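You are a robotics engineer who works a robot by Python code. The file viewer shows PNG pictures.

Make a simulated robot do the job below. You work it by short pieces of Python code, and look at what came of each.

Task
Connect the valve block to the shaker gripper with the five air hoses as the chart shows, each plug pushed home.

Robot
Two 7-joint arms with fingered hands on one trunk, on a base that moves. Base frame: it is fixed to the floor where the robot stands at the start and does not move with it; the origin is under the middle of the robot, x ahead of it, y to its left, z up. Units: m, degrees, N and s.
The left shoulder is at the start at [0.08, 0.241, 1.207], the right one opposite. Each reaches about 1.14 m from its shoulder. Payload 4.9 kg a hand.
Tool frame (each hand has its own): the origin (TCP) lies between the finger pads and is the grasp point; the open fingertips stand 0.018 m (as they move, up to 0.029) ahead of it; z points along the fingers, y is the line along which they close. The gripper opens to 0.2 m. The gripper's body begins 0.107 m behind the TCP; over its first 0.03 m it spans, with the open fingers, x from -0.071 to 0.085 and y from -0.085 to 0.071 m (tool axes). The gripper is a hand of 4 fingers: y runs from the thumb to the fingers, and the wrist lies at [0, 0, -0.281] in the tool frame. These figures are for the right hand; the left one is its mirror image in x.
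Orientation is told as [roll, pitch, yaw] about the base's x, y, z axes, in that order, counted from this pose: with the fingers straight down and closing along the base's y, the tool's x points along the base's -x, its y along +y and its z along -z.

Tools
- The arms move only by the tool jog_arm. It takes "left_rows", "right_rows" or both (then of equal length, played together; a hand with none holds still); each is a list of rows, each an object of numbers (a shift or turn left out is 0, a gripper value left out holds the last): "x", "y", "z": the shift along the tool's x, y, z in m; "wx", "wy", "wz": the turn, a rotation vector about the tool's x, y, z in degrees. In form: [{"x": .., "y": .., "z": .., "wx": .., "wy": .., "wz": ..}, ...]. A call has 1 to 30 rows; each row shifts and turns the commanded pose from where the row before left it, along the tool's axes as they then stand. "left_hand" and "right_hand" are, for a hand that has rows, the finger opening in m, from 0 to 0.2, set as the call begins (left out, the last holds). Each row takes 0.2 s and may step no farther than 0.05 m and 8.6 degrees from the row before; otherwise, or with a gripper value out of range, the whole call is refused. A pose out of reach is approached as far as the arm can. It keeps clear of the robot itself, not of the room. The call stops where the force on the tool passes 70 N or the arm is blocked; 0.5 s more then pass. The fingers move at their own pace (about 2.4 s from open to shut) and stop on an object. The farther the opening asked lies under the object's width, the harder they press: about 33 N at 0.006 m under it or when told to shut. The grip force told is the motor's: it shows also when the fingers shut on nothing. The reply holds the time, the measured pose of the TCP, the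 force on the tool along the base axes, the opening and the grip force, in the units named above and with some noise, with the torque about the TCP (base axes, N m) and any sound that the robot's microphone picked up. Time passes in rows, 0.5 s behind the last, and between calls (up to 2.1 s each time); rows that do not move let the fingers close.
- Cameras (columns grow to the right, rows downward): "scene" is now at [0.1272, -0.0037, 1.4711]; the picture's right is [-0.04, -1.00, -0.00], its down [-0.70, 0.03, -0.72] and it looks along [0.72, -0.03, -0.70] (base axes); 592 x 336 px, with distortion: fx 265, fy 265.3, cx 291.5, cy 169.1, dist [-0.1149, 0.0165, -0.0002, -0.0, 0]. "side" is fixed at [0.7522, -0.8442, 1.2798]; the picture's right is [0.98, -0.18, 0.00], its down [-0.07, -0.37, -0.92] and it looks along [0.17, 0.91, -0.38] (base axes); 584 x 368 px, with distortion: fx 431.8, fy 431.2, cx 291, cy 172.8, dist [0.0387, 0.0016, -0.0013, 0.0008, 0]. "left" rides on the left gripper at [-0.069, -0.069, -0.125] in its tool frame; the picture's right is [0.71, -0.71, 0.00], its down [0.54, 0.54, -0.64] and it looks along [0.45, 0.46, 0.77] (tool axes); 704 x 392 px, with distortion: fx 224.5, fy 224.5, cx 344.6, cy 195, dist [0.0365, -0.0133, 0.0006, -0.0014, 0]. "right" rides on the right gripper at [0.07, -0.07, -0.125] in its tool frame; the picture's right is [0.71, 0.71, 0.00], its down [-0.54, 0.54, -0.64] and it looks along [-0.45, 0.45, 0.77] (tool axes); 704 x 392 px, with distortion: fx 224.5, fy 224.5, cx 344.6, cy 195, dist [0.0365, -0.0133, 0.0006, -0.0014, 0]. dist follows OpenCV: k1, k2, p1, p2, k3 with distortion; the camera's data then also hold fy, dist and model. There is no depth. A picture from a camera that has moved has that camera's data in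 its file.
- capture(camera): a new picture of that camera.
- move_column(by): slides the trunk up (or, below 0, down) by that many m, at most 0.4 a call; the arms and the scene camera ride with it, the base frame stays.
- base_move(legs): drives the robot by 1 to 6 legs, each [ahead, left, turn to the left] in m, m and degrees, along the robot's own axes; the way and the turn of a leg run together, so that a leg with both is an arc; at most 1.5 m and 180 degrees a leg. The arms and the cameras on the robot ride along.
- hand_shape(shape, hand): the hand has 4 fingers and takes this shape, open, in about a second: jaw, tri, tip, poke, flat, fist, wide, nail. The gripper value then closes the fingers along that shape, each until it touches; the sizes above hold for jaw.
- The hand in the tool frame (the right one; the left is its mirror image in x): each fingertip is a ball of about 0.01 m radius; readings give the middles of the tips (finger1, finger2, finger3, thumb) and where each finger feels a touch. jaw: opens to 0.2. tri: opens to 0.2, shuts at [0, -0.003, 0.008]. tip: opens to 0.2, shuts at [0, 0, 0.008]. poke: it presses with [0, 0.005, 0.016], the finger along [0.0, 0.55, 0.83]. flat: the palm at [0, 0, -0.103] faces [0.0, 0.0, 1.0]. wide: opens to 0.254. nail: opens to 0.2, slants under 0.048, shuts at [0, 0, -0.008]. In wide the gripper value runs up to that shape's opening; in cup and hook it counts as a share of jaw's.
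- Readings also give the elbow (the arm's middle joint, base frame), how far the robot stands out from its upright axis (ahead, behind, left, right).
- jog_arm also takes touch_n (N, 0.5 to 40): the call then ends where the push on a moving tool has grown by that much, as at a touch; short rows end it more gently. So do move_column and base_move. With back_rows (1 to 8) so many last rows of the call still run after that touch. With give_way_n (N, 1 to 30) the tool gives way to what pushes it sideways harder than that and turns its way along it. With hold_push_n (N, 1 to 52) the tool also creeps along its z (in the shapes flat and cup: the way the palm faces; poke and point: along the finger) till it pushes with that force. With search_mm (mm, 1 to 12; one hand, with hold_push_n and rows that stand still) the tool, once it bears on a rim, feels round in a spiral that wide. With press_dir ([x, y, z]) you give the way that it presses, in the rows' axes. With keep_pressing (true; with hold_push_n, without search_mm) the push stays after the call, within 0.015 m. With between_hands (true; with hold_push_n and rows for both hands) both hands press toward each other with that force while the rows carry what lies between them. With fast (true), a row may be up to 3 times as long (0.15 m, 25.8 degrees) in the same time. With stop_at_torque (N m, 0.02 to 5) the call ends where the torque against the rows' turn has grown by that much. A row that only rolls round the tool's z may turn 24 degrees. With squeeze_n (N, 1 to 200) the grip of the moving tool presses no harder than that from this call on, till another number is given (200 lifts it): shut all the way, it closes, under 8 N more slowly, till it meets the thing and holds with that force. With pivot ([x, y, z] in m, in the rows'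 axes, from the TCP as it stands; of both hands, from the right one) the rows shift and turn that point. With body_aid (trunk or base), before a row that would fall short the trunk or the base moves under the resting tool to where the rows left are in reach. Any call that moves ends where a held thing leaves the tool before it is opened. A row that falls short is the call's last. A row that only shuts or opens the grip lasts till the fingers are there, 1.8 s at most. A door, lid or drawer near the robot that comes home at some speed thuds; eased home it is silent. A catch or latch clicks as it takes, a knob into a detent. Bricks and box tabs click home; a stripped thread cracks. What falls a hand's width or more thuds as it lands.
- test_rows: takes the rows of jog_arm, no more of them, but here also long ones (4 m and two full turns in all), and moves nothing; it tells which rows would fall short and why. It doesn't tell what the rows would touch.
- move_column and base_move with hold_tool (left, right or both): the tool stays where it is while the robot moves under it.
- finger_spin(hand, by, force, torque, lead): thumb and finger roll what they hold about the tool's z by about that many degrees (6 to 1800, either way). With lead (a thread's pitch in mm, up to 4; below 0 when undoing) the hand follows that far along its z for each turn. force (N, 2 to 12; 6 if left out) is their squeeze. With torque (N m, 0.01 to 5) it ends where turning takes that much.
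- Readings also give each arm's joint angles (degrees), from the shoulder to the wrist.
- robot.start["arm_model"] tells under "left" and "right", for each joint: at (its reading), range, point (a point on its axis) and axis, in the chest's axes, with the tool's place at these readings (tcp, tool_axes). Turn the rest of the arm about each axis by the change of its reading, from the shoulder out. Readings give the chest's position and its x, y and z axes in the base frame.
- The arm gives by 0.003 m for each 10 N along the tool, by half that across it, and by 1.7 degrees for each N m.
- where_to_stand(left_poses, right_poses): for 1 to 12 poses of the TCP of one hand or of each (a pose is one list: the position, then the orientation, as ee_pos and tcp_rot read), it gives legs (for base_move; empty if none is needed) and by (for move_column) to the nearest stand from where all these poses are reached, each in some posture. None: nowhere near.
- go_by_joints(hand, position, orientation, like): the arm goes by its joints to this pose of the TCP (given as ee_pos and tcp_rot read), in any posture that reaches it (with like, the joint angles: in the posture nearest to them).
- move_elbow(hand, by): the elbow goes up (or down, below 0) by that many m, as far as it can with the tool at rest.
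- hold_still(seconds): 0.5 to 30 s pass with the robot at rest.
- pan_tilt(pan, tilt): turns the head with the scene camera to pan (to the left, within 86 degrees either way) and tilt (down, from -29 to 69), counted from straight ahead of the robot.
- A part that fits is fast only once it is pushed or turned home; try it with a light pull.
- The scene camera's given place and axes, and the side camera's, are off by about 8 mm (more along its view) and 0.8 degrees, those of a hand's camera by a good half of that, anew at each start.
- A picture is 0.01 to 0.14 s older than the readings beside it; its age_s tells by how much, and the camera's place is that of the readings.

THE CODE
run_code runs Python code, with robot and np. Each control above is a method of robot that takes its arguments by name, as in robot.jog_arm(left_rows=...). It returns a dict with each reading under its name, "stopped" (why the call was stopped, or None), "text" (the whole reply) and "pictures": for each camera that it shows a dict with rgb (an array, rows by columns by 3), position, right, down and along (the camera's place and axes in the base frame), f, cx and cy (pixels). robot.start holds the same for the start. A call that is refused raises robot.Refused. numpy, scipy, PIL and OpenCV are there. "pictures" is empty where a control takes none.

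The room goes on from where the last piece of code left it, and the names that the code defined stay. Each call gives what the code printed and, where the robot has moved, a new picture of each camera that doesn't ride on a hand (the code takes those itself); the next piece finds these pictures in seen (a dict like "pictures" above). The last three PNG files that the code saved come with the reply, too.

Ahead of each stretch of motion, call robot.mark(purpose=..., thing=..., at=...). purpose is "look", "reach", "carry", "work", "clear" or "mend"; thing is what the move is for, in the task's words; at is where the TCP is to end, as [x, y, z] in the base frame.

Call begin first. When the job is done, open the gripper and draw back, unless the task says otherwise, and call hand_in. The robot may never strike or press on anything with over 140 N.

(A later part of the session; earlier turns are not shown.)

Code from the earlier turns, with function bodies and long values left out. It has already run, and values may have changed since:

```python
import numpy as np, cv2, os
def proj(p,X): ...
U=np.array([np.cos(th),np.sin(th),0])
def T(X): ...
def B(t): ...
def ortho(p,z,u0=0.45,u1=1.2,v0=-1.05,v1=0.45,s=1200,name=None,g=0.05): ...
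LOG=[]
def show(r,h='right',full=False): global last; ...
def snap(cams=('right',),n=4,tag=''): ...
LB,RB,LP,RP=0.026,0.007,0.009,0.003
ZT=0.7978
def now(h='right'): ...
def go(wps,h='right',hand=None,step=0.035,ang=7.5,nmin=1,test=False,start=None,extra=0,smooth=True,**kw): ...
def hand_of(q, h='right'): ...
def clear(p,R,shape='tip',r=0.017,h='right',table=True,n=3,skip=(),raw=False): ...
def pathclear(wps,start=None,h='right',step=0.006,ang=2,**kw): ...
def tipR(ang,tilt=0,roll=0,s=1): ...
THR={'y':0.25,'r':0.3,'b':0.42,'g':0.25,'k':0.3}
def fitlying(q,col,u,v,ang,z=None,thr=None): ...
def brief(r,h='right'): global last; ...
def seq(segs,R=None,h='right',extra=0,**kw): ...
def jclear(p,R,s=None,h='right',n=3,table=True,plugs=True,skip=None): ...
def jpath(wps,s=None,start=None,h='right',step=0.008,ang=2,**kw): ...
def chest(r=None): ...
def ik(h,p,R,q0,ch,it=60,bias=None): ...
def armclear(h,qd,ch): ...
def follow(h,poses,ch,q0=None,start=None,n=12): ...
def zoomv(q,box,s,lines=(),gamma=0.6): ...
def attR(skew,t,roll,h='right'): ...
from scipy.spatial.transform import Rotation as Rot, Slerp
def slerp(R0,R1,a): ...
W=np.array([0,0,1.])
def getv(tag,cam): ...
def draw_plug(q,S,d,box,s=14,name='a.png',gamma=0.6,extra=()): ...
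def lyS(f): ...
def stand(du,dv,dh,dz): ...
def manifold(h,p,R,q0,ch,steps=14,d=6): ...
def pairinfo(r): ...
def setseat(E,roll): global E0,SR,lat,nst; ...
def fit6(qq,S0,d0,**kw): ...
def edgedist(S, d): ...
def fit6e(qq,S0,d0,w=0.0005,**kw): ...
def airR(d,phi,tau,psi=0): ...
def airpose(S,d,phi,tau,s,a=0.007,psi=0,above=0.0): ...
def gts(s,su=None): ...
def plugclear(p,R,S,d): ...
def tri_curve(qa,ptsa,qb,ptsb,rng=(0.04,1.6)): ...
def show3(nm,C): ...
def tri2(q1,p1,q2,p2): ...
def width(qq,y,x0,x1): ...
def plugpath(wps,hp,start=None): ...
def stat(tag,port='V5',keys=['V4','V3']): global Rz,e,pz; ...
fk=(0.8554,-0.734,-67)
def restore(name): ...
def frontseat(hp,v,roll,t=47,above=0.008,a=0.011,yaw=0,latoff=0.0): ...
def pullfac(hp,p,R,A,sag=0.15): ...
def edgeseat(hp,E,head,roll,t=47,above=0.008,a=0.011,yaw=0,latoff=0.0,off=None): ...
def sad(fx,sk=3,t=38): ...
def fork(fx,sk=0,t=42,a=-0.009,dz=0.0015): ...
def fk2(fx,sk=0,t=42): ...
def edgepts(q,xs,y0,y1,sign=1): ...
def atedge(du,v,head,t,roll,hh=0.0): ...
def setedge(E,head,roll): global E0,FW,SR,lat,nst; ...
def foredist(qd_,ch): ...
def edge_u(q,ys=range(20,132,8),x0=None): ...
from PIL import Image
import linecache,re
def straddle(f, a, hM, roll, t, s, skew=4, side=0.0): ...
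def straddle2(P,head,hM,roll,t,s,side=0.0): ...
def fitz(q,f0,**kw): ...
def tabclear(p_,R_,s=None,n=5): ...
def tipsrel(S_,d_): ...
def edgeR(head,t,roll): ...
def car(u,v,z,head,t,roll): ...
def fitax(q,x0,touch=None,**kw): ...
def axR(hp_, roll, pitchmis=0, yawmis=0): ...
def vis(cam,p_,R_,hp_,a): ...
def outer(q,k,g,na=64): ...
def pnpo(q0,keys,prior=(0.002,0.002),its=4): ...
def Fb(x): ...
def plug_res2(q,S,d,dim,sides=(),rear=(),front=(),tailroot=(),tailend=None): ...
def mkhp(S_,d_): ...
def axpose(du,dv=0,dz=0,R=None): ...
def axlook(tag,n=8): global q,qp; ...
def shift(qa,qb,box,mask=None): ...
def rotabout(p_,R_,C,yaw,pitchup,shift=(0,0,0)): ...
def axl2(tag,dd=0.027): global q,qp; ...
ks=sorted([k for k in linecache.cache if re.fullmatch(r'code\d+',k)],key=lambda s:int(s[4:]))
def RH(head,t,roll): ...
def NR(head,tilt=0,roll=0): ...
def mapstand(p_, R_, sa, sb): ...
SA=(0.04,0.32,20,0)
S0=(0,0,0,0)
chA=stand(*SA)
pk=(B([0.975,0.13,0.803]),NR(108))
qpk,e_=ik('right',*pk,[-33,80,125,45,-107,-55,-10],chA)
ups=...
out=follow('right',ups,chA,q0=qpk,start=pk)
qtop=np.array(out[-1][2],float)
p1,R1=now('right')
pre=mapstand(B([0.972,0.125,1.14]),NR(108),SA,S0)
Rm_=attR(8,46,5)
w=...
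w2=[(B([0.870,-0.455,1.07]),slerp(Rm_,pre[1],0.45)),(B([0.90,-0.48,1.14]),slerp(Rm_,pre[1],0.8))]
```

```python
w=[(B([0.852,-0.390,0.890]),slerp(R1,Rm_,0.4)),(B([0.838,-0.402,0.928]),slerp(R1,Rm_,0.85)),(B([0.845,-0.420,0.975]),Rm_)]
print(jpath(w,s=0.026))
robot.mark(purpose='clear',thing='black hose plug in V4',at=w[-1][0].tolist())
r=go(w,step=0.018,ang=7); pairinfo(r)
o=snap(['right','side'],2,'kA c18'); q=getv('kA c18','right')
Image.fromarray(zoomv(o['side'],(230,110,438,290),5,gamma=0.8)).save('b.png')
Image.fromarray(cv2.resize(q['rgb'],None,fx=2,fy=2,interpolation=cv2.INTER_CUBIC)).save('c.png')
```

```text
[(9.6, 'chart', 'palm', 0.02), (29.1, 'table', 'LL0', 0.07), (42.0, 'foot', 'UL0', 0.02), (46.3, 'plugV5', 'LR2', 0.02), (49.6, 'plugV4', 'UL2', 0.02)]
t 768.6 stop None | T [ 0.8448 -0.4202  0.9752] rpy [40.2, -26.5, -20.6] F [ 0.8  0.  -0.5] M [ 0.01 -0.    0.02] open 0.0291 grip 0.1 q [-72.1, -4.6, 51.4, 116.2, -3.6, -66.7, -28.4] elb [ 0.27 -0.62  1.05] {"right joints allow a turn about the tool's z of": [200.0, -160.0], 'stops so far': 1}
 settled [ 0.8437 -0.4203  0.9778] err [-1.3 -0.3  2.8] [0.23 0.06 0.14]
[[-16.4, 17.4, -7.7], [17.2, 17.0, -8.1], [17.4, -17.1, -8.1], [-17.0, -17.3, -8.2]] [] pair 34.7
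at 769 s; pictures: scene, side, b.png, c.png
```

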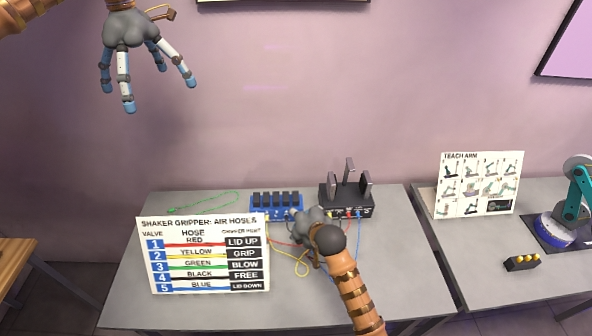

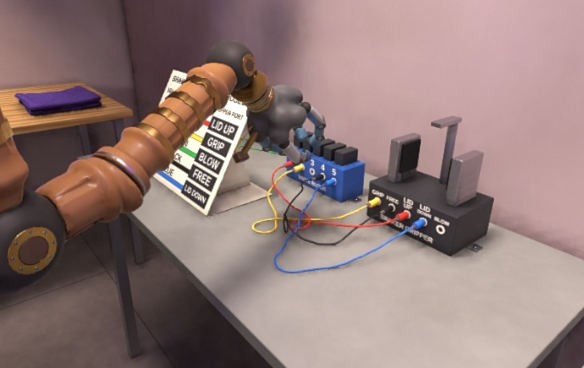

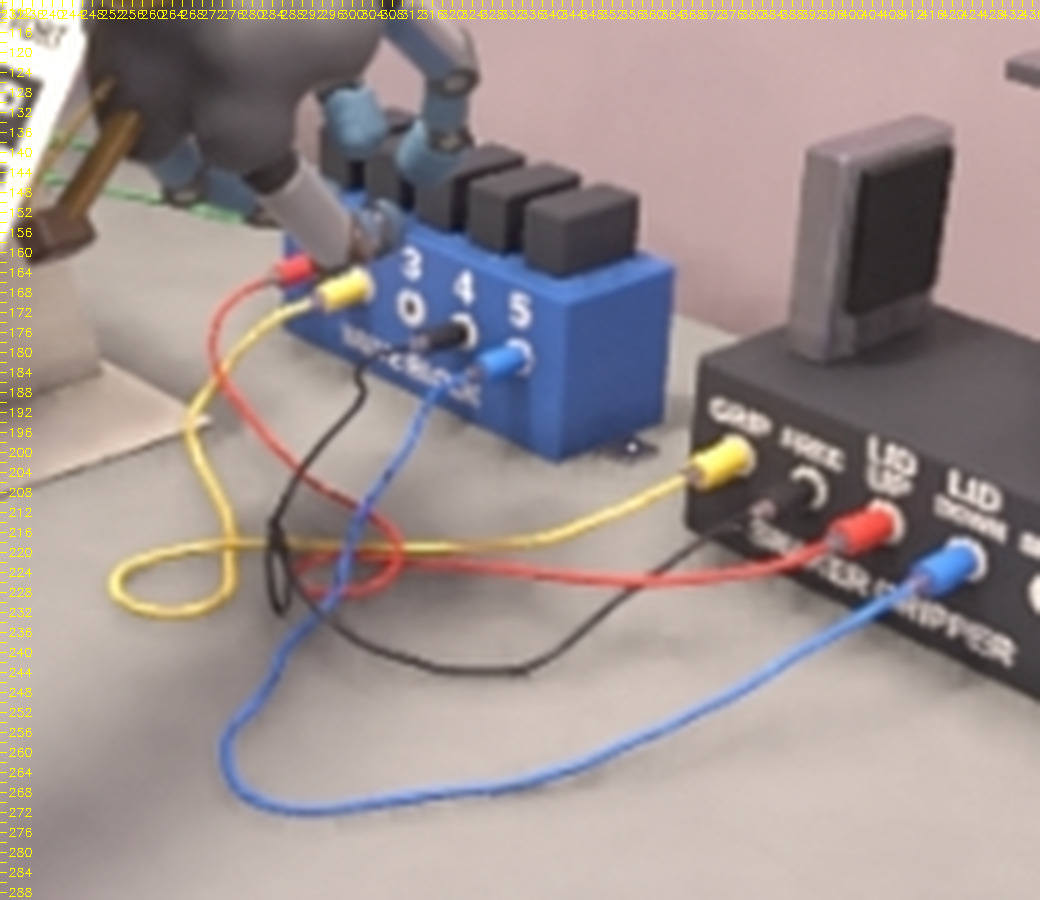

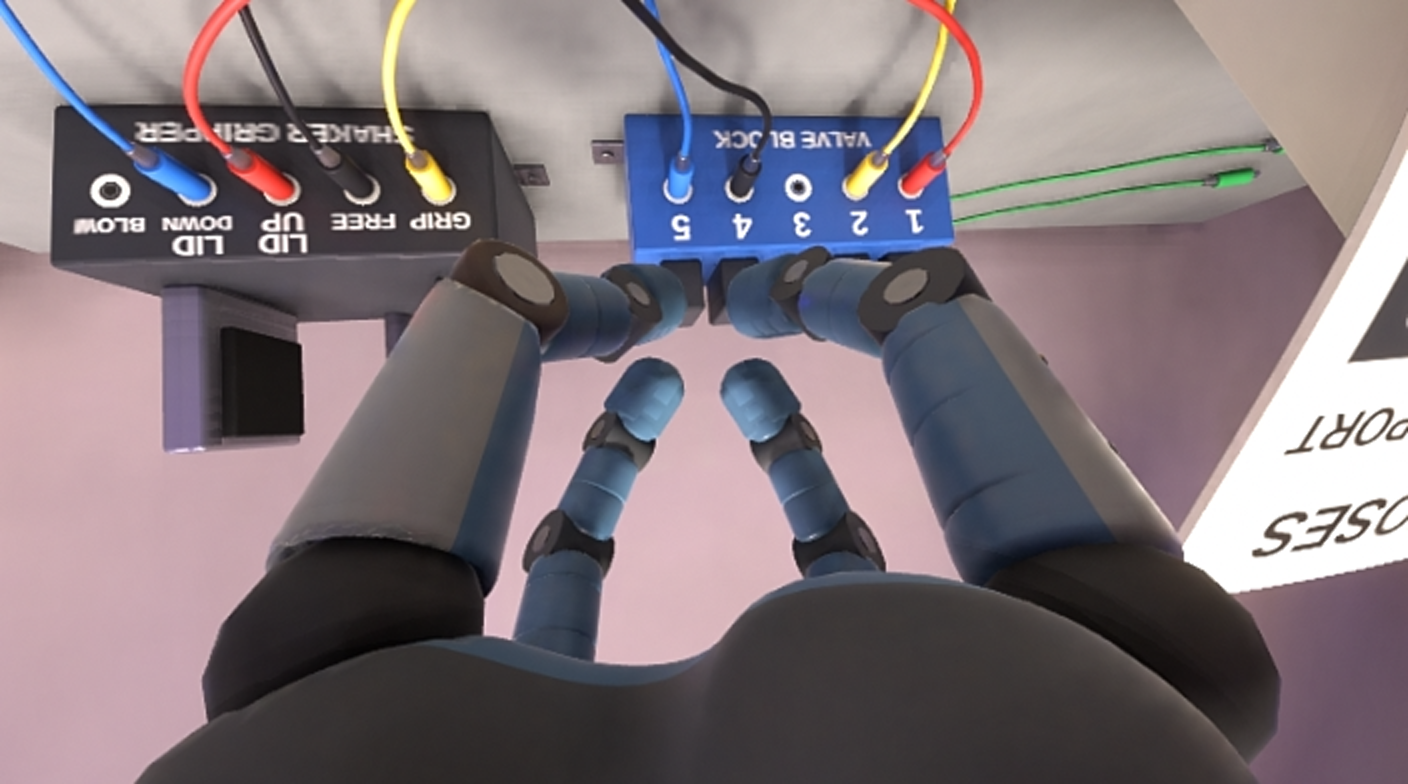

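```python
ch0=chest(last); bxy=np.r_[last['robot x, y, heading'][:2],0.0]; chA=stand(*SA)
pre=mapstand(B([0.972,0.125,1.15]),NR(108),SA,S0)
qpre,e_=ik('right',*pre,[-42,102,115,81,-100,-68,-31],ch0); print(np.round(qpre),e_)
qn=np.array(last['right_joint angles'],float)
for s_ in np.linspace(0,1,9):
    qq=qn+s_*(qpre-qn); p_,R_,pts,_=fk('right',qq,ch0); print(round(s_,2),np.round(T(p_),3),jclear(p_,R_,0.028,n=2),armclear('right',qq,ch0))
def rpy_of(R_):
    R0=np.diag([-1.,1,-1]); return Rot.from_matrix(R_@R0.T).as_euler('xyz',degrees=True)
print(rpy_of(now('right')[1]),last['right_tcp_rot'],rpy_of(pre[1]))
```

```text
[ -46.  101.  113.   81. -105.  -70.  -28.] 9.0651042817012e-06
0.0 [ 0.841 -0.421  0.98 ] [(71.6, 'chart', 'UL0'), (118.3, 'sol5', 'UR2')] ([(213, 'chart', 'fore'), (264, 'table', 'fore')], array([ 0.27, -0.62,  1.05]))
0.12 [ 0.91  -0.489  1.017] [(72.3, 'jawL', 'UR2'), (85.3, 'padL', 'UR2')] ([(201, 'chart', 'fore'), (262, 'table', 'fore')], array([ 0.31, -0.53,  1.05]))
0.25 [ 0.942 -0.557  1.033] [(52.9, 'jawL', 'LL2'), (62.4, 'lid', 'UR2')] ([(209, 'chart', 'fore'), (267, 'table', 'upper')], array([ 0.36, -0.45,  1.08]))
0.38 [ 0.946 -0.606  1.031] [(32.9, 'lid', 'UL2'), (41.8, 'jawL', 'LL2')] ([(210, 'chart', 'fore'), (253, 'gusset-0.2', 'fore')], array([ 0.41, -0.38,  1.13]))
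0.5 [ 0.936 -0.623  1.022] [(34.6, 'lid', 'UL2'), (51.5, 'jawL', 'LL2')] ([(206, 'chart', 'fore'), (246, 'gusset-0.2', 'fore')], array([ 0.46, -0.33,  1.2 ]))
0.62 [ 0.923 -0.609  1.019] [(41.5, 'lid', 'UL1'), (57.9, 'jawL', 'LL2')] ([(214, 'chart', 'fore'), (262, 'lid', 'fore')], array([ 0.5 , -0.3 ,  1.28]))
0.75 [ 0.918 -0.569  1.035] [(52.1, 'jawL', 'UL2'), (57.6, 'padL', 'UL2')] ([(235, 'wall', 'fore'), (243, 'chart', 'fore')], array([ 0.54, -0.28,  1.37]))
0.88 [ 0.924 -0.518  1.077] [(81.4, 'jawL', 'UL2'), (94.5, 'padL', 'UL2')] ([(204, 'wall', 'fore'), (294, 'chart', 'fore')], array([ 0.57, -0.28,  1.47]))
1.0 [ 0.94  -0.467  1.15 ] [(143.7, 'wall', 'UL0'), (158.2, 'jawL', 'UR2')] ([(177, 'wall', 'fore'), (366, 'chart', 'fore')], array([ 0.58, -0.31,  1.56]))
[ 40.1323 -26.6388 -20.5588] [40.2, -26.5, -20.6] [  0.   -0.  -63.6]
at 769 s; pictures: none, as the robot has not moved
```

```python
p1,R1=now('right')
w=[(B([0.875,-0.44,1.12]),slerp(R1,pre[1],0.35))]
robot.mark(purpose='reach',thing='green hose plug behind the chart',at=B([0.975,0.13,0.803]).tolist())
r=go(w,step=0.04,ang=7.5)
qn=np.array(last['right_joint angles'],float); mn=[]
for s_ in np.linspace(0,1,9):
    qq=qn+s_*(qpre-qn); p_,R_,pts,_=fk('right',qq,chest(last)); c_=jclear(p_,R_,0.028,n=1); mn.append(c_[0][0]); print(round(s_,2),np.round(T(p_),3),c_)
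if min(mn)>70:
    r=robot.go_by_joints(hand='right',position=pre[0].tolist(),orientation=rpy_of(pre[1]).tolist(),like=qpre.tolist()); show(r,'right')
    print(clear(*now('right'),'nail',0.11))
```

```text
t 770.1 stop None | T [ 0.8796 -0.4384  1.1164] rpy [27.9, -14.2, -33.8] F [0.4 0.3 0.2] M [0. 0. 0.] open 0.0291 grip 0.1 q [-58.5, 28.6, 51.3, 116.8, -23.2, -100.9, -38.0] elb [ 0.4  -0.41  1.11] {"right joints allow a turn about the tool's z of": [290.0, -150.0], 'stops so far': 1}
 settled [ 0.878  -0.4388  1.1181] err [ 3.   1.2 -1.9] [-0.24  0.19  0.04]
0.0 [ 0.875 -0.439  1.12 ] [(96.9, 'chart', 'LL1')]
0.12 [ 0.908 -0.502  1.128] [(145.8, 'lid', 'UR2')]
0.25 [ 0.921 -0.552  1.124] [(120.2, 'lid', 'UR2')]
0.38 [ 0.922 -0.583  1.112] [(94.5, 'lid', 'UL2')]
0.5 [ 0.916 -0.592  1.099] [(82.6, 'lid', 'UL2')]
0.62 [ 0.912 -0.581  1.092] [(81.4, 'lid', 'UL2')]
0.75 [ 0.913 -0.553  1.095] [(93.0, 'lid', 'UL2')]
0.88 [ 0.922 -0.513  1.113] [(114.7, 'jawL', 'UL2')]
1.0 [ 0.941 -0.466  1.15 ] [(143.0, 'wall', 'UL0')]
t 775.5 stop None | T [ 0.9404 -0.468   1.1492] rpy [0.0, -0.2, -63.8] F [ 0.4  0.6 -1. ] M [-0.02  0.01 -0.02] open 0.0291 grip 0.1 q [-47.7, 98.7, 108.4, 82.7, -101.4, -72.7, -29.4] elb [ 0.57 -0.29  1.55] {'stops so far': 1}
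[(105.9, 'wall', 'f+y2'), (136.6, 'lid', 'f-x2'), (146.2, 'chart', 'f+x2')]
at 776 s; pictures: scene, side
```

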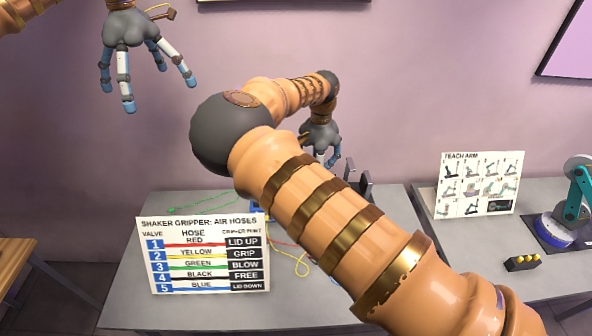

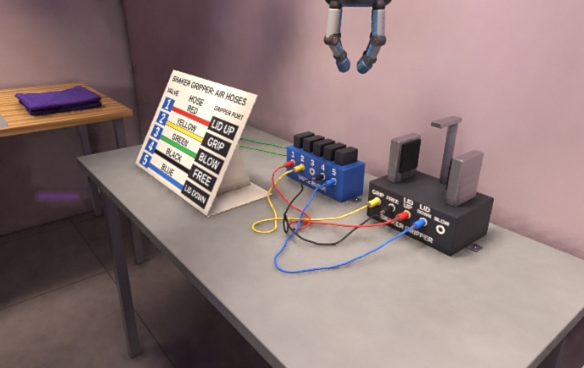

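```python
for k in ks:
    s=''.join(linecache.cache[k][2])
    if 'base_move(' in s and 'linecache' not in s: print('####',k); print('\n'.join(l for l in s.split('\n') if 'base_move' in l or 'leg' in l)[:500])
prev=None
for r_ in LOG:
    b_=r_.get('robot x, y, heading')
    if b_ is not None and (prev is None or np.abs(np.array(b_)-prev).max()>0.02 and np.abs((np.array(b_)-prev)*[1,1,0.02]).max()>0.02): print(r_['time_s'],b_); prev=np.array(b_)
```

```text
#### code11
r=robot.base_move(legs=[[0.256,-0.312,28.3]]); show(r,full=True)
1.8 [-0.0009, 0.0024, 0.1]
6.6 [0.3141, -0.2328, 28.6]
at 776 s; pictures: none, as the robot has not moved
```

```python
def leg_for(du,dv,dh):
    hd=np.radians(last['robot x, y, heading'][2]); D=B([du,dv,0]); a=hd+np.radians(dh)/2; k=np.sinc(np.radians(dh)/2/np.pi)
    return [float((D[0]*np.cos(a)+D[1]*np.sin(a))/k),float((-D[0]*np.sin(a)+D[1]*np.cos(a))/k),float(dh)]
BHOME=list(last['robot x, y, heading'])
lg=leg_for(0.04,0.32,20); print(lg)
r=robot.base_move(legs=[lg]); show(r,'right'); print(r['robot x, y, heading'],T(np.r_[r['robot x, y, heading'][:2],0]),T(r['left_ee_pos']))
o=snap(['right','scene'],4,'g1'); q=getv('g1','right')
Image.fromarray(cv2.resize(q['rgb'],None,fx=2,fy=2,interpolation=cv2.INTER_CUBIC)).save('c.png')
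print(THR)
Image.fromarray(ortho(q,ZT+0.005,0.82,1.17,-0.20,0.32,s=2200,g=0.04)).save('a.png')
```

```text
[0.09652424481420342, 0.3094277654347321, 20.0]
t 777.9 stop None | T [0.9741 0.1205 1.1489] rpy [0.0, -0.5, -44.5] F [ 0.6  0.1 -0.3] M [-0.03 -0.05 -0.03] open 0.0291 grip 0.0 q [-47.7, 98.7, 108.4, 83.0, -101.3, -72.7, -29.8] elb [0.57 0.16 1.55] {'stops so far': 1}
[0.2005, 0.0692, 47.9] [ 0.2093 -0.0345  0.    ] [0.8144 0.5395 1.4587]
{'y': 0.25, 'r': 0.3, 'b': 0.42, 'g': 0.25, 'k': 0.3}
at 778 s; pictures: scene, side, c.png, a.png
```

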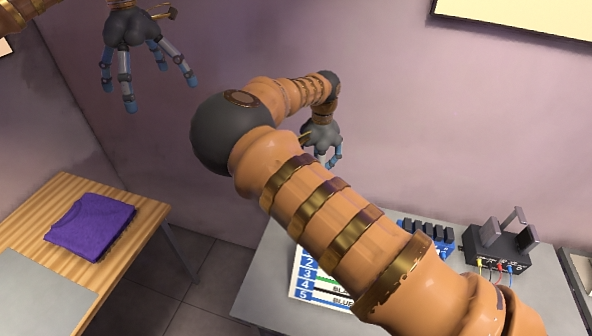

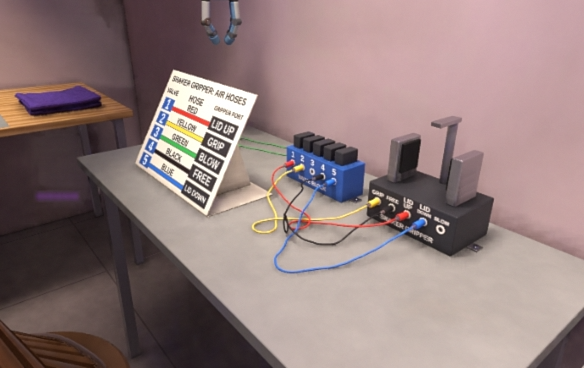

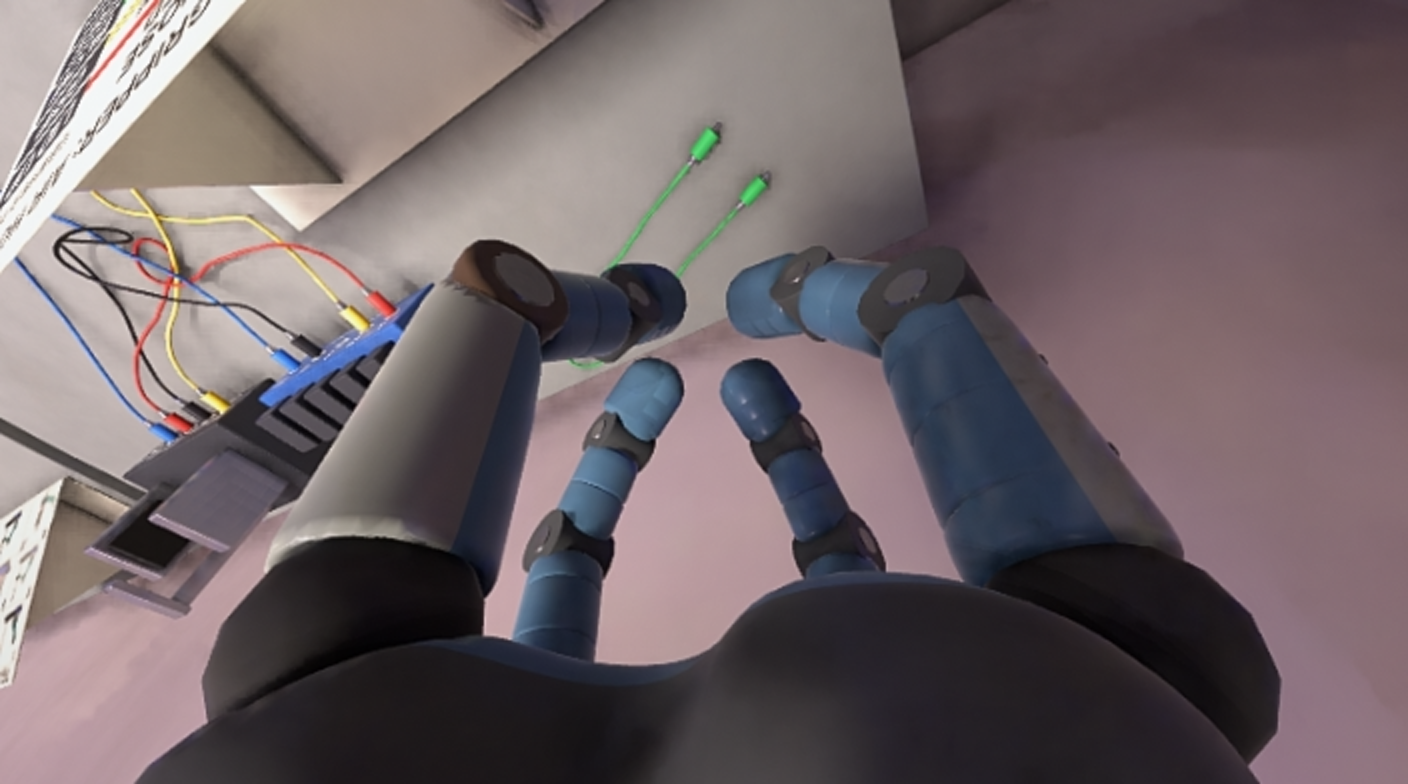

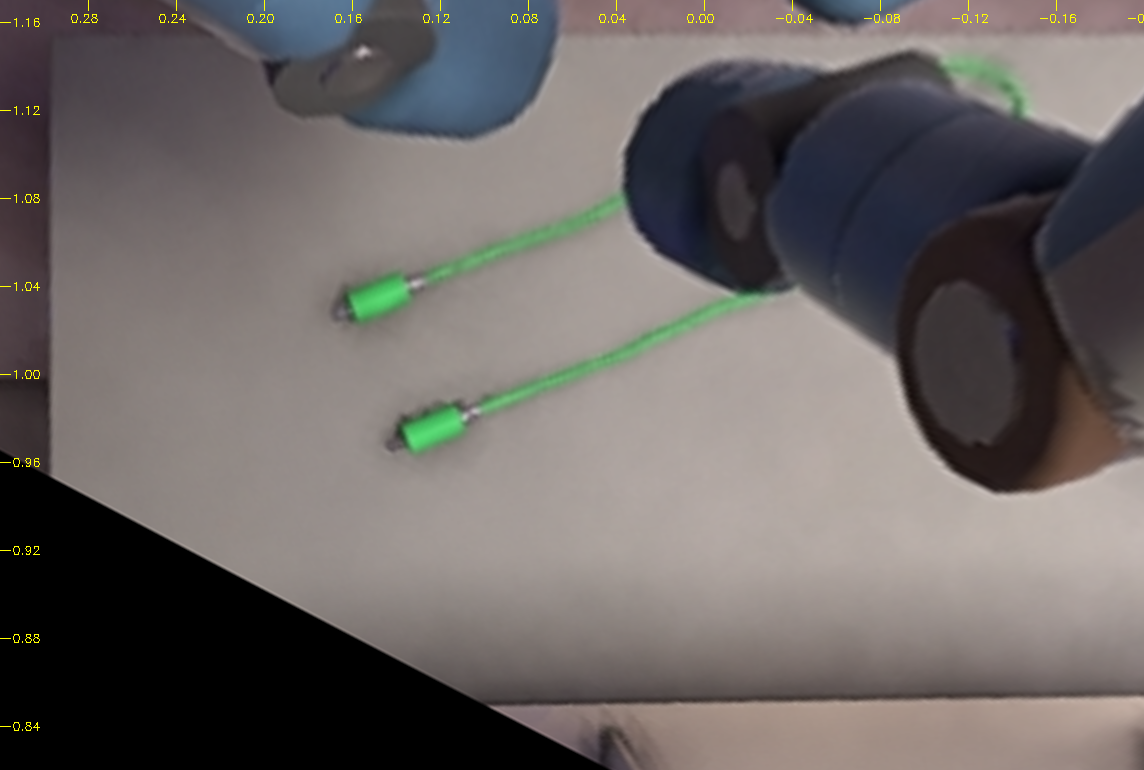

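```python
fg=fitlying(q,'g',0.975,0.123,110); print(np.round(fg,4))
r=robot.hand_shape(shape='nail',hand='right'); show(r,'right')
Sg,dg=lyS(fg); Pg=T(Sg+0.011*dg)
wg=[(B([Pg[0],Pg[1],0.90]),NR(fg[2]))]
print(pathclear(wg,shape='nail',r=0.03)); go(wg,step=0.04,test=True)
r=go(wg,step=0.04,hand=0.024)
qn=np.array(last['right_joint angles'],float); print(armclear('right',qn,chest(last)))
print(follow('right',[(B([Pg[0],Pg[1],0.80]),NR(fg[2]))],chest(last)))
snap(['right'],4,'g2'); q=getv('g2','right'); fg=fitlying(q,'g',*fg); print(np.round(fg,4))
Image.fromarray(cv2.resize(q['rgb'],None,fx=2,fy=2,interpolation=cv2.INTER_CUBIC)).save('c.png')
uv=proj(q,B([fg[0],fg[1],ZT+RB]))[0].astype(int); draw_plug(q,*lyS(fg),(uv[0]-25,uv[1]-25,uv[0]+25,uv[1]+25),s=12,gamma=0.9)
```

```text
[  0.9749   0.1238 112.0474]
t 778.8 stop None | T [0.9734 0.1181 1.1503] rpy [0.0, -0.4, -44.4] F [-0.5 -1.   0.1] M [ 0.    0.01 -0.02] open 0.1912 grip 0.0 q [-47.7, 98.7, 108.4, 82.8, -101.3, -72.7, -29.6] elb [0.57 0.16 1.55] {'stops so far': 1}
[(50.6, 'chart', 'cam', 0.88), (96.6, 'table', 'f-x2', 1.0), (99.3, 'gusset0.0', 'th0', 1.0), (107.9, 'wall', 'f+y0', 0.95), (259.5, 'gusset-0.2', 'f-x2', 0.33)]
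8 every row is in reach
right fingertips at the last pose, as now bent (base frame): [[0.688, 0.666, 0.91], [0.869, 0.659, 0.89], [0.911, 0.482, 0.911], [0.729, 0.49, 0.891]]
t 781.9 stop None | T [0.9754 0.1263 0.8959] rpy [-0.1, 0.0, -39.7] F [-0.5 -0.3  0.5] M [-0.01 -0.    0.  ] open 0.0281 grip 1.0 q [-40.5, 78.7, 118.2, 64.6, -91.2, -59.7, -29.0] elb [0.61 0.13 1.39] {"right joints allow a turn about the tool's z of": [200.0, -140.0], 'stops so far': 1}
 settled [0.9753 0.125  0.8966] err [-0.4  3.  -3.4] [-0.02  0.07 -0.21]
([(127, 'chart', 'fore'), (146, 'wall', 'fore')], array([0.61, 0.13, 1.39]))
[(np.float64(0.0), 28, [-34, 69, 118, 48, -92, -55, -21], [(51, 'chart', 'fore'), (121, 'gusset0.0', 'fore')], array([0.64, 0.08, 1.31]))]
[  0.9761   0.1242 112.2715]
at 782 s; pictures: scene, side, c.png, a.png
```

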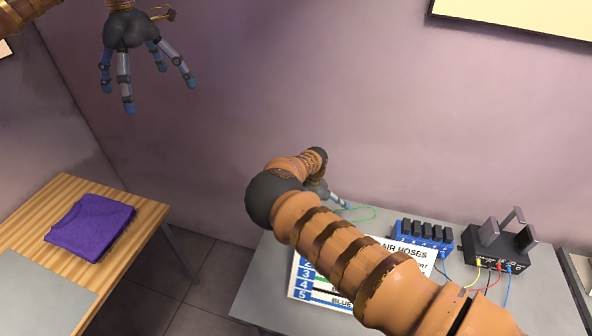

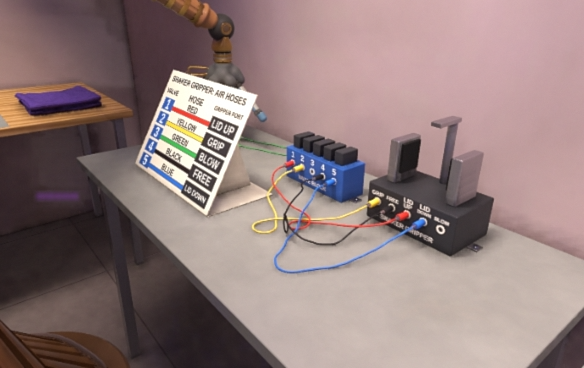

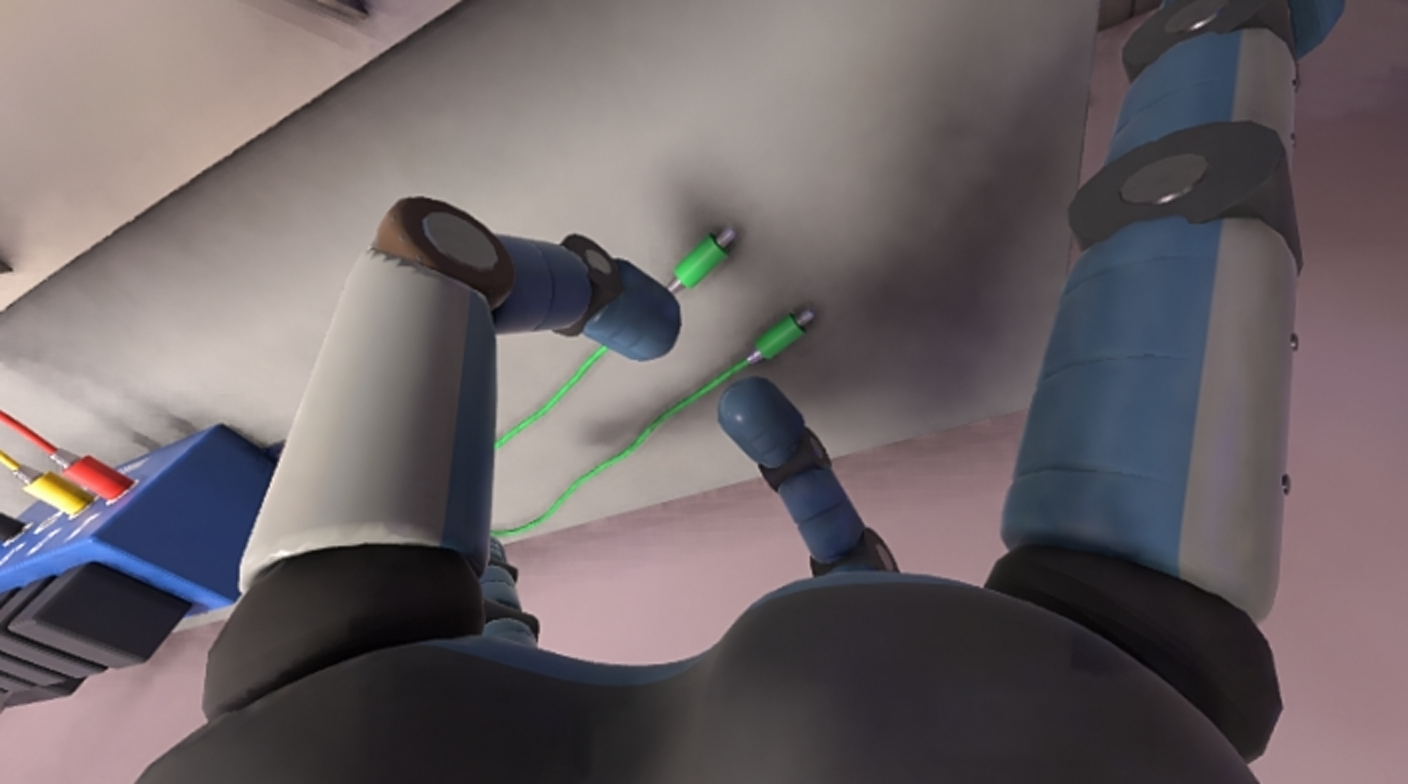

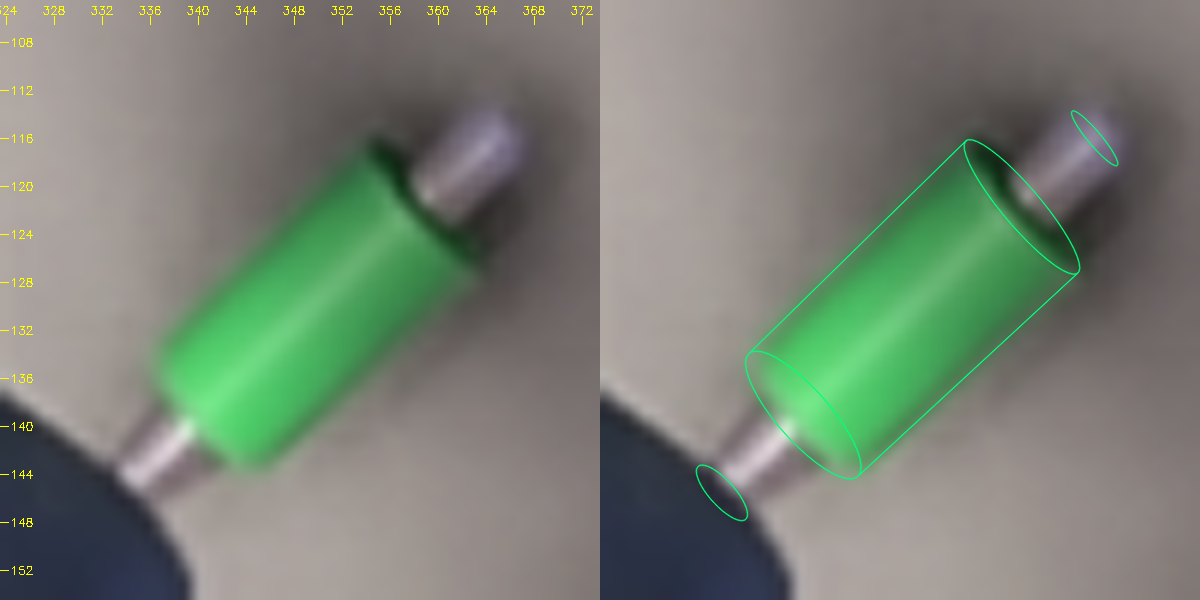

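```python
Sg,dg=lyS(fg); Pg=T(Sg+0.0115*dg); OFg=now('right')[0]-hand_of(q)[0]
r=go([(B([Pg[0],Pg[1],0.816]),NR(fg[2]))],step=0.02); print(np.round(np.array(r['right_fingertips'])*1000,1).tolist())
print(armclear('right',np.array(last['right_joint angles'],float),chest(last)))
snap(['right'],6,'g3'); q=getv('g3','right'); fg=fitlying(q,'g',*fg); print(np.round(fg,4))
pz,Rz=hand_of(q); Sg,dg=lyS(fg); tp=np.array(r['right_fingertips']); Mw=pz+Rz@(tp[1]+tp[3])/2
print('pinch along %.1f left %.1f up %.1f'%(1000*(Mw-Sg)@dg,1000*(Mw-Sg)@np.cross(W,dg),1000*(Mw-Sg)[2]))
uv=proj(q,B([fg[0],fg[1],ZT+RB]))[0].astype(int); draw_plug(q,*lyS(fg),(uv[0]-35,uv[1]-35,uv[0]+35,uv[1]+35),s=9,gamma=0.9)
```

```text
t 783.7 stop None | T [0.9778 0.1233 0.8187] rpy [0.1, -0.3, -39.3] F [-0.2  0.3 -1.2] M [-0.02  0.01  0.  ] open 0.0239 grip 0.0 q [-36.4, 71.2, 118.2, 53.3, -90.6, -56.1, -24.4] elb [0.63 0.09 1.33] {"right joints allow a turn about the tool's z of": [190.0, -150.0], 'stops so far': 1}
 settled [0.9776 0.1222 0.8194] err [ 1.  -0.6  3.4] [-0.19 -0.22  0.2 ]
[[145.7, -0.4, -13.6], [0.2, 22.5, -8.0], [-146.6, 0.2, -13.8], [-0.8, -20.1, -8.1]]
([(65, 'chart', 'fore'), (139, 'gusset0.0', 'fore')], array([0.63, 0.09, 1.33]))
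[  0.977    0.1243 116.5105]
pinch along 10.5 left -0.7 up 22.6
at 784 s; pictures: scene, side, a.png
```

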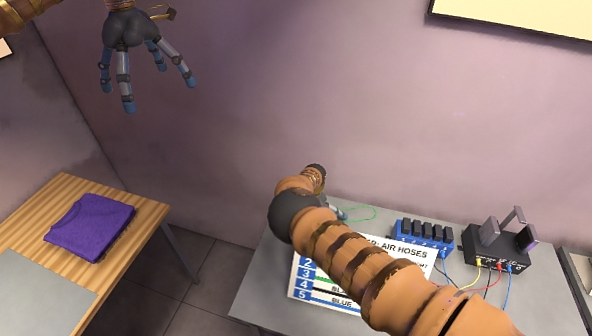

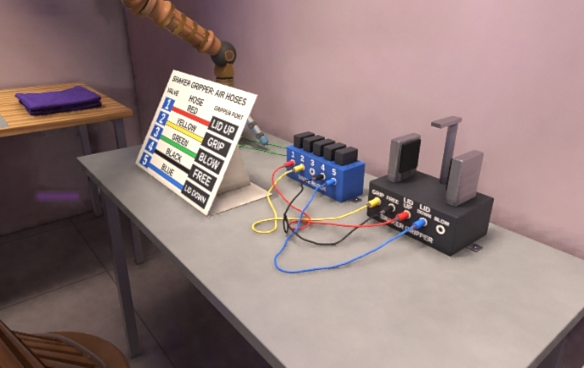

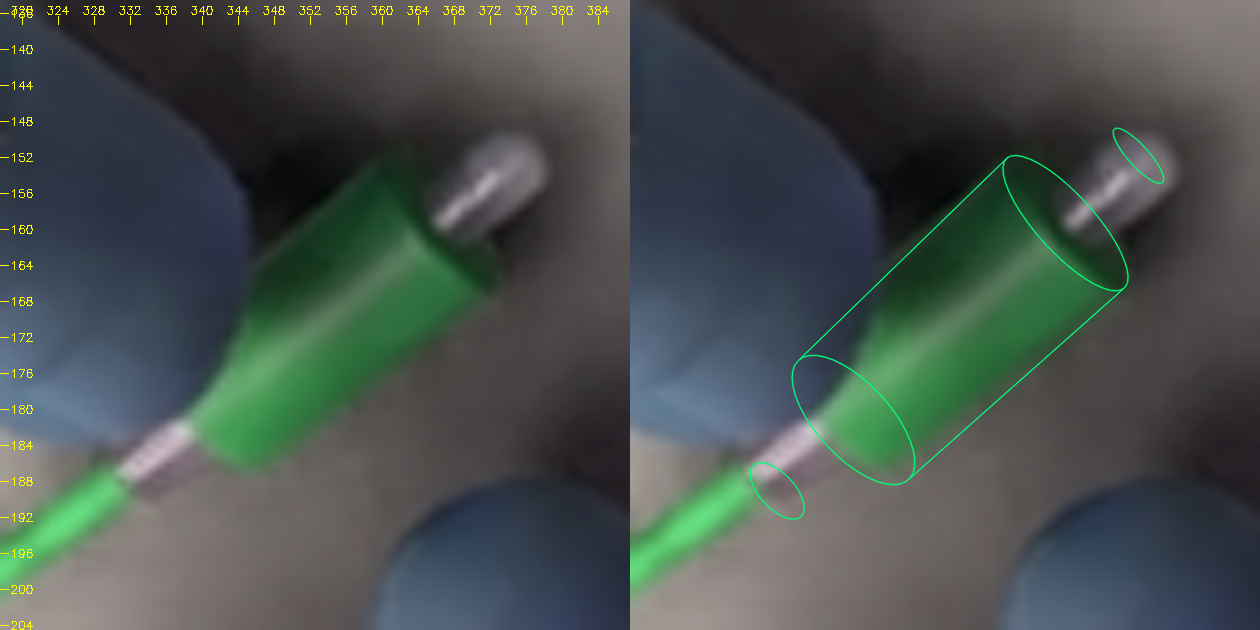

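```python
r=seq([((-0.6,0,-10),2),((0,0,-11),4)],touch_n=2.5)
r=robot.jog_arm(right_rows=[dict(x=0.0)]*4,right_hand=0.0,squeeze_n=5); brief(r)
robot.mark(purpose='carry',thing='green hose to the front edge of the table',at=B([0.556,-0.10,0.803]).tolist())
r=seq([((0,0,24),3),((1,-3,24),2)])
snap(['right'],4,'g4'); q=getv('g4','right')
Image.fromarray(np.hstack([zoomv(getv('g3','right'),(310,140,390,220),8,gamma=0.7),zoomv(q,(310,140,390,220),8,gamma=0.7)])).save('a.png')
```

```text
t 785.4 T [0.9775 0.1231 0.8013] [0.1, -0.3, -39.3] F [-0.2  0.9  1. ] M [0.02 0.02 0.  ] open 0.0241 grip 0.1 stop stopped in row 6 (right hand): the force on the tool changed by as much as was asked; the commanded pose now lies on the row's line, as far along as the tool got heard None
   touch [None, [-0.4, 21.5, 1.5], None, [0.0, -21.4, 0.1]] tips [[145.7, -0.4, -13.6], [0.2, 22.5, -8.0], [-146.6, 0.2, -13.8], [-0.8, -20.1, -8.1]]
   > stops so far: 1
t 786.7 T [0.9783 0.1232 0.8025] [0.1, -0.5, -39.2] F [-0.1 -0.1  1.7] M [-0.09 -0.03  0.02] open 0.0117 grip 5.2 stop None heard None
   touch [[139.3, 0.2, 1.3], [-0.8, 6.6, -7.3], None, [0.1, -6.3, -7.3]] tips [[138.6, 0.3, -7.3], [-0.7, 14.9, -9.1], [-139.9, 0.5, -8.7], [0.0, -13.9, -9.0]]
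   > stops so far: 1
t 788.9 T [0.9781 0.1192 0.8492] [0.1, -0.1, -39.3] F [ 0.1  0.4 -0.1] M [-0.01 -0.    0.01] open 0.0117 grip 5.3 stop None heard None
   touch [None, [0.4, 7.2, -6.7], None, [-0.5, -5.8, -6.8]] tips [[123.4, -0.3, 3.1], [-0.7, 14.9, -9.1], [-120.9, -0.8, 3.6], [0.0, -13.9, -9.0]]
   > stops so far: 1
at 789 s; pictures: scene, side, a.png
```

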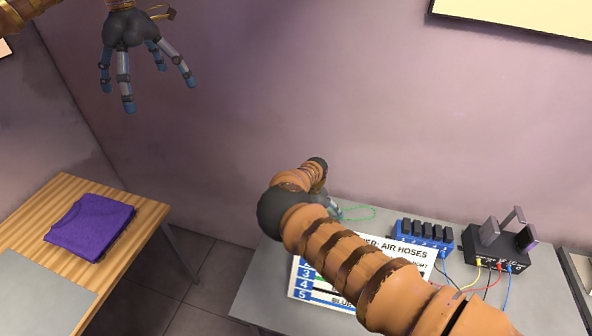

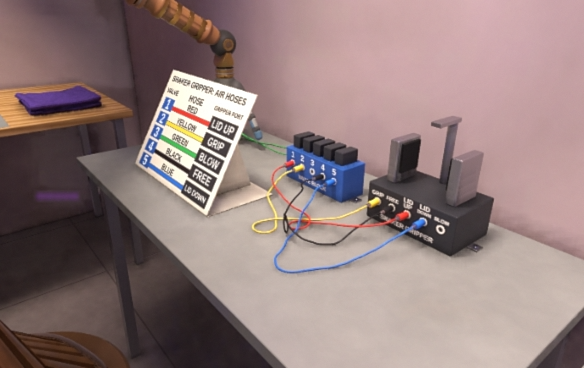

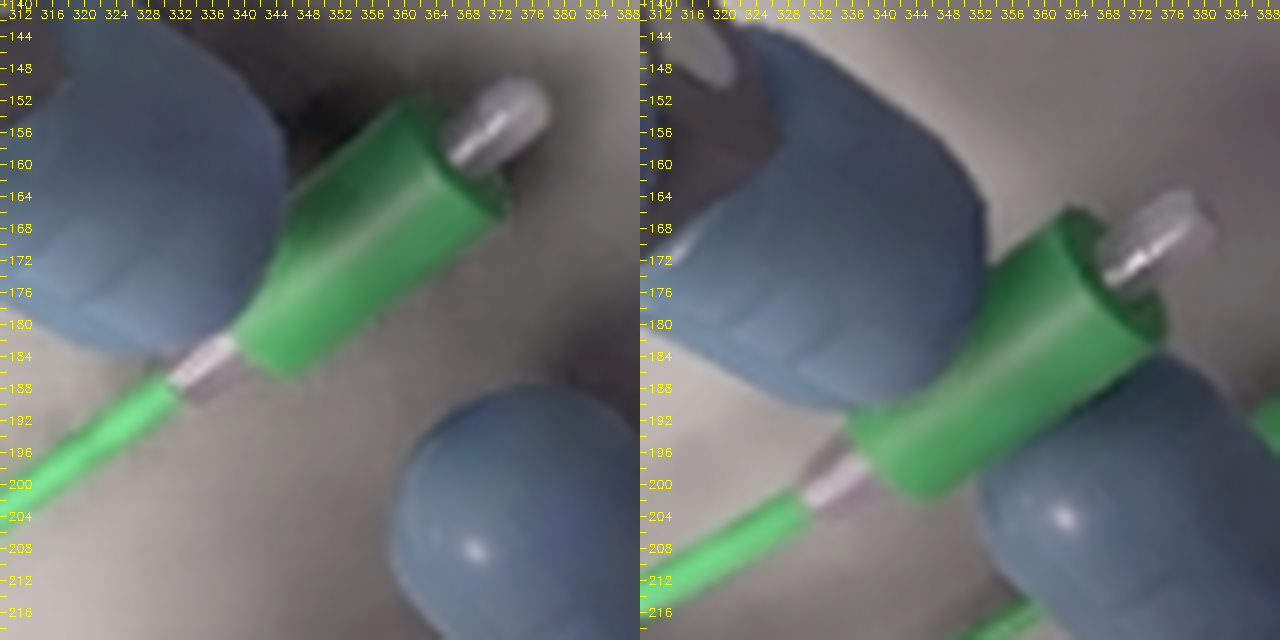

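```python
ups=[(B([0.990,0.08,0.97]),NR(110,4)),(B([1.00,0.03,1.13]),NR(102,16)),(B([0.99,0.02,1.33]),NR(88,32))]
print(pathclear(ups,shape='nail',r=0.0145))
for o_ in follow('right',ups,chest(last)): print(o_)
go(ups,step=0.03,ang=4,test=True); print(last['trunk travel left (down, up)'])
```

```text
[(53.0, 'table', 'f+x2', 0.01), (55.0, 'chart', 'cam', 0.14), (86.4, 'wall', 'f+y0', 0.55), (90.9, 'gusset0.0', 'th0', 0.01), (97.0, 'foot', 'th1', 0.01)]
(np.float64(0.1), 30, [-39, 84, 116, 73, -88, -66, -38], [(120, 'wall', 'fore'), (195, 'chart', 'fore')], array([0.63, 0.13, 1.43]))
(np.float64(0.1), 25, [-34, 99, 113, 86, -89, -79, -44], [(101, 'wall', 'fore'), (335, 'chart', 'fore')], array([0.66, 0.1 , 1.55]))
(np.float64(0.0), 8, [-34, 116, 107, 96, -89, -91, -37], [(132, 'wall', 'fore'), (480, 'chart', 'fore')], array([0.64, 0.07, 1.68]))
18 every row is in reach
right fingertips at the last pose, as now bent (base frame): [[0.818, 0.582, 1.391], [0.881, 0.49, 1.336], [0.91, 0.398, 1.26], [0.855, 0.477, 1.336]]
[-0.51, 0.33]
at 789 s; pictures: scene, side
```

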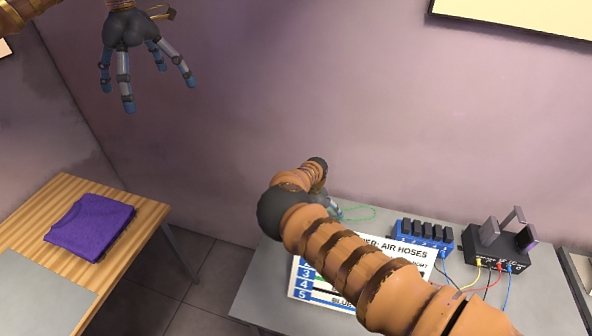

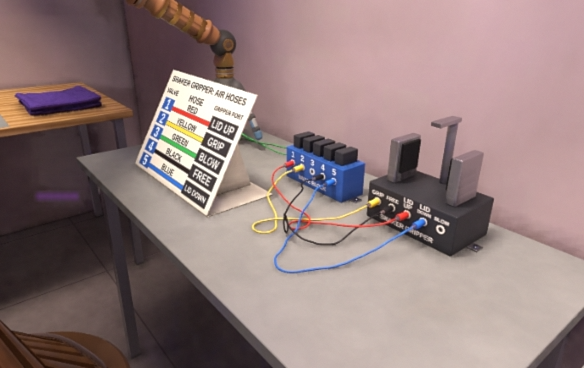

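```python
r=go(ups,step=0.028,ang=4,squeeze_n=7); print(r.get('right_touch'),np.round(np.array(r['right_fingertips'])*1000,1).tolist())
o=snap(['right','side','scene'],2,'g5'); q=getv('g5','right')
Image.fromarray(cv2.resize(q['rgb'],None,fx=2,fy=2,interpolation=cv2.INTER_CUBIC)).save('c.png')
Image.fromarray(zoomv(o['side'],(160,0,360,170),5,gamma=0.8)).save('b.png')
```

```text
t 793.4 stop None | T [0.9938 0.0177 1.3271] rpy [-0.3, 32.3, -63.6] F [-0.8  0.1 -0.5] M [ 0.04 -0.02 -0.01] open 0.0106 grip 6.5 q [-34.4, 112.6, 102.9, 96.8, -85.6, -95.3, -37.8] elb [0.64 0.08 1.66] {'right_touch': [None, [0.0002, 0.0075, -0.0071], None, [0.0001, -0.0054, -0.0068]], "right joints allow a turn about the tool's z of": [200.0, -140.0], 'stops so far': 1}
 settled [0.9947 0.0173 1.329 ] err [ 4.7 -2.7 -1. ] [0.48 0.27 0.17]
[None, [0.0002, 0.0075, -0.0071], None, [0.0001, -0.0054, -0.0068]] [[115.7, -0.2, 5.9], [-0.7, 14.9, -9.1], [-116.8, 0.1, 6.4], [-0.9, -13.8, -7.8]]
at 793 s; pictures: scene, side, c.png, b.png
```

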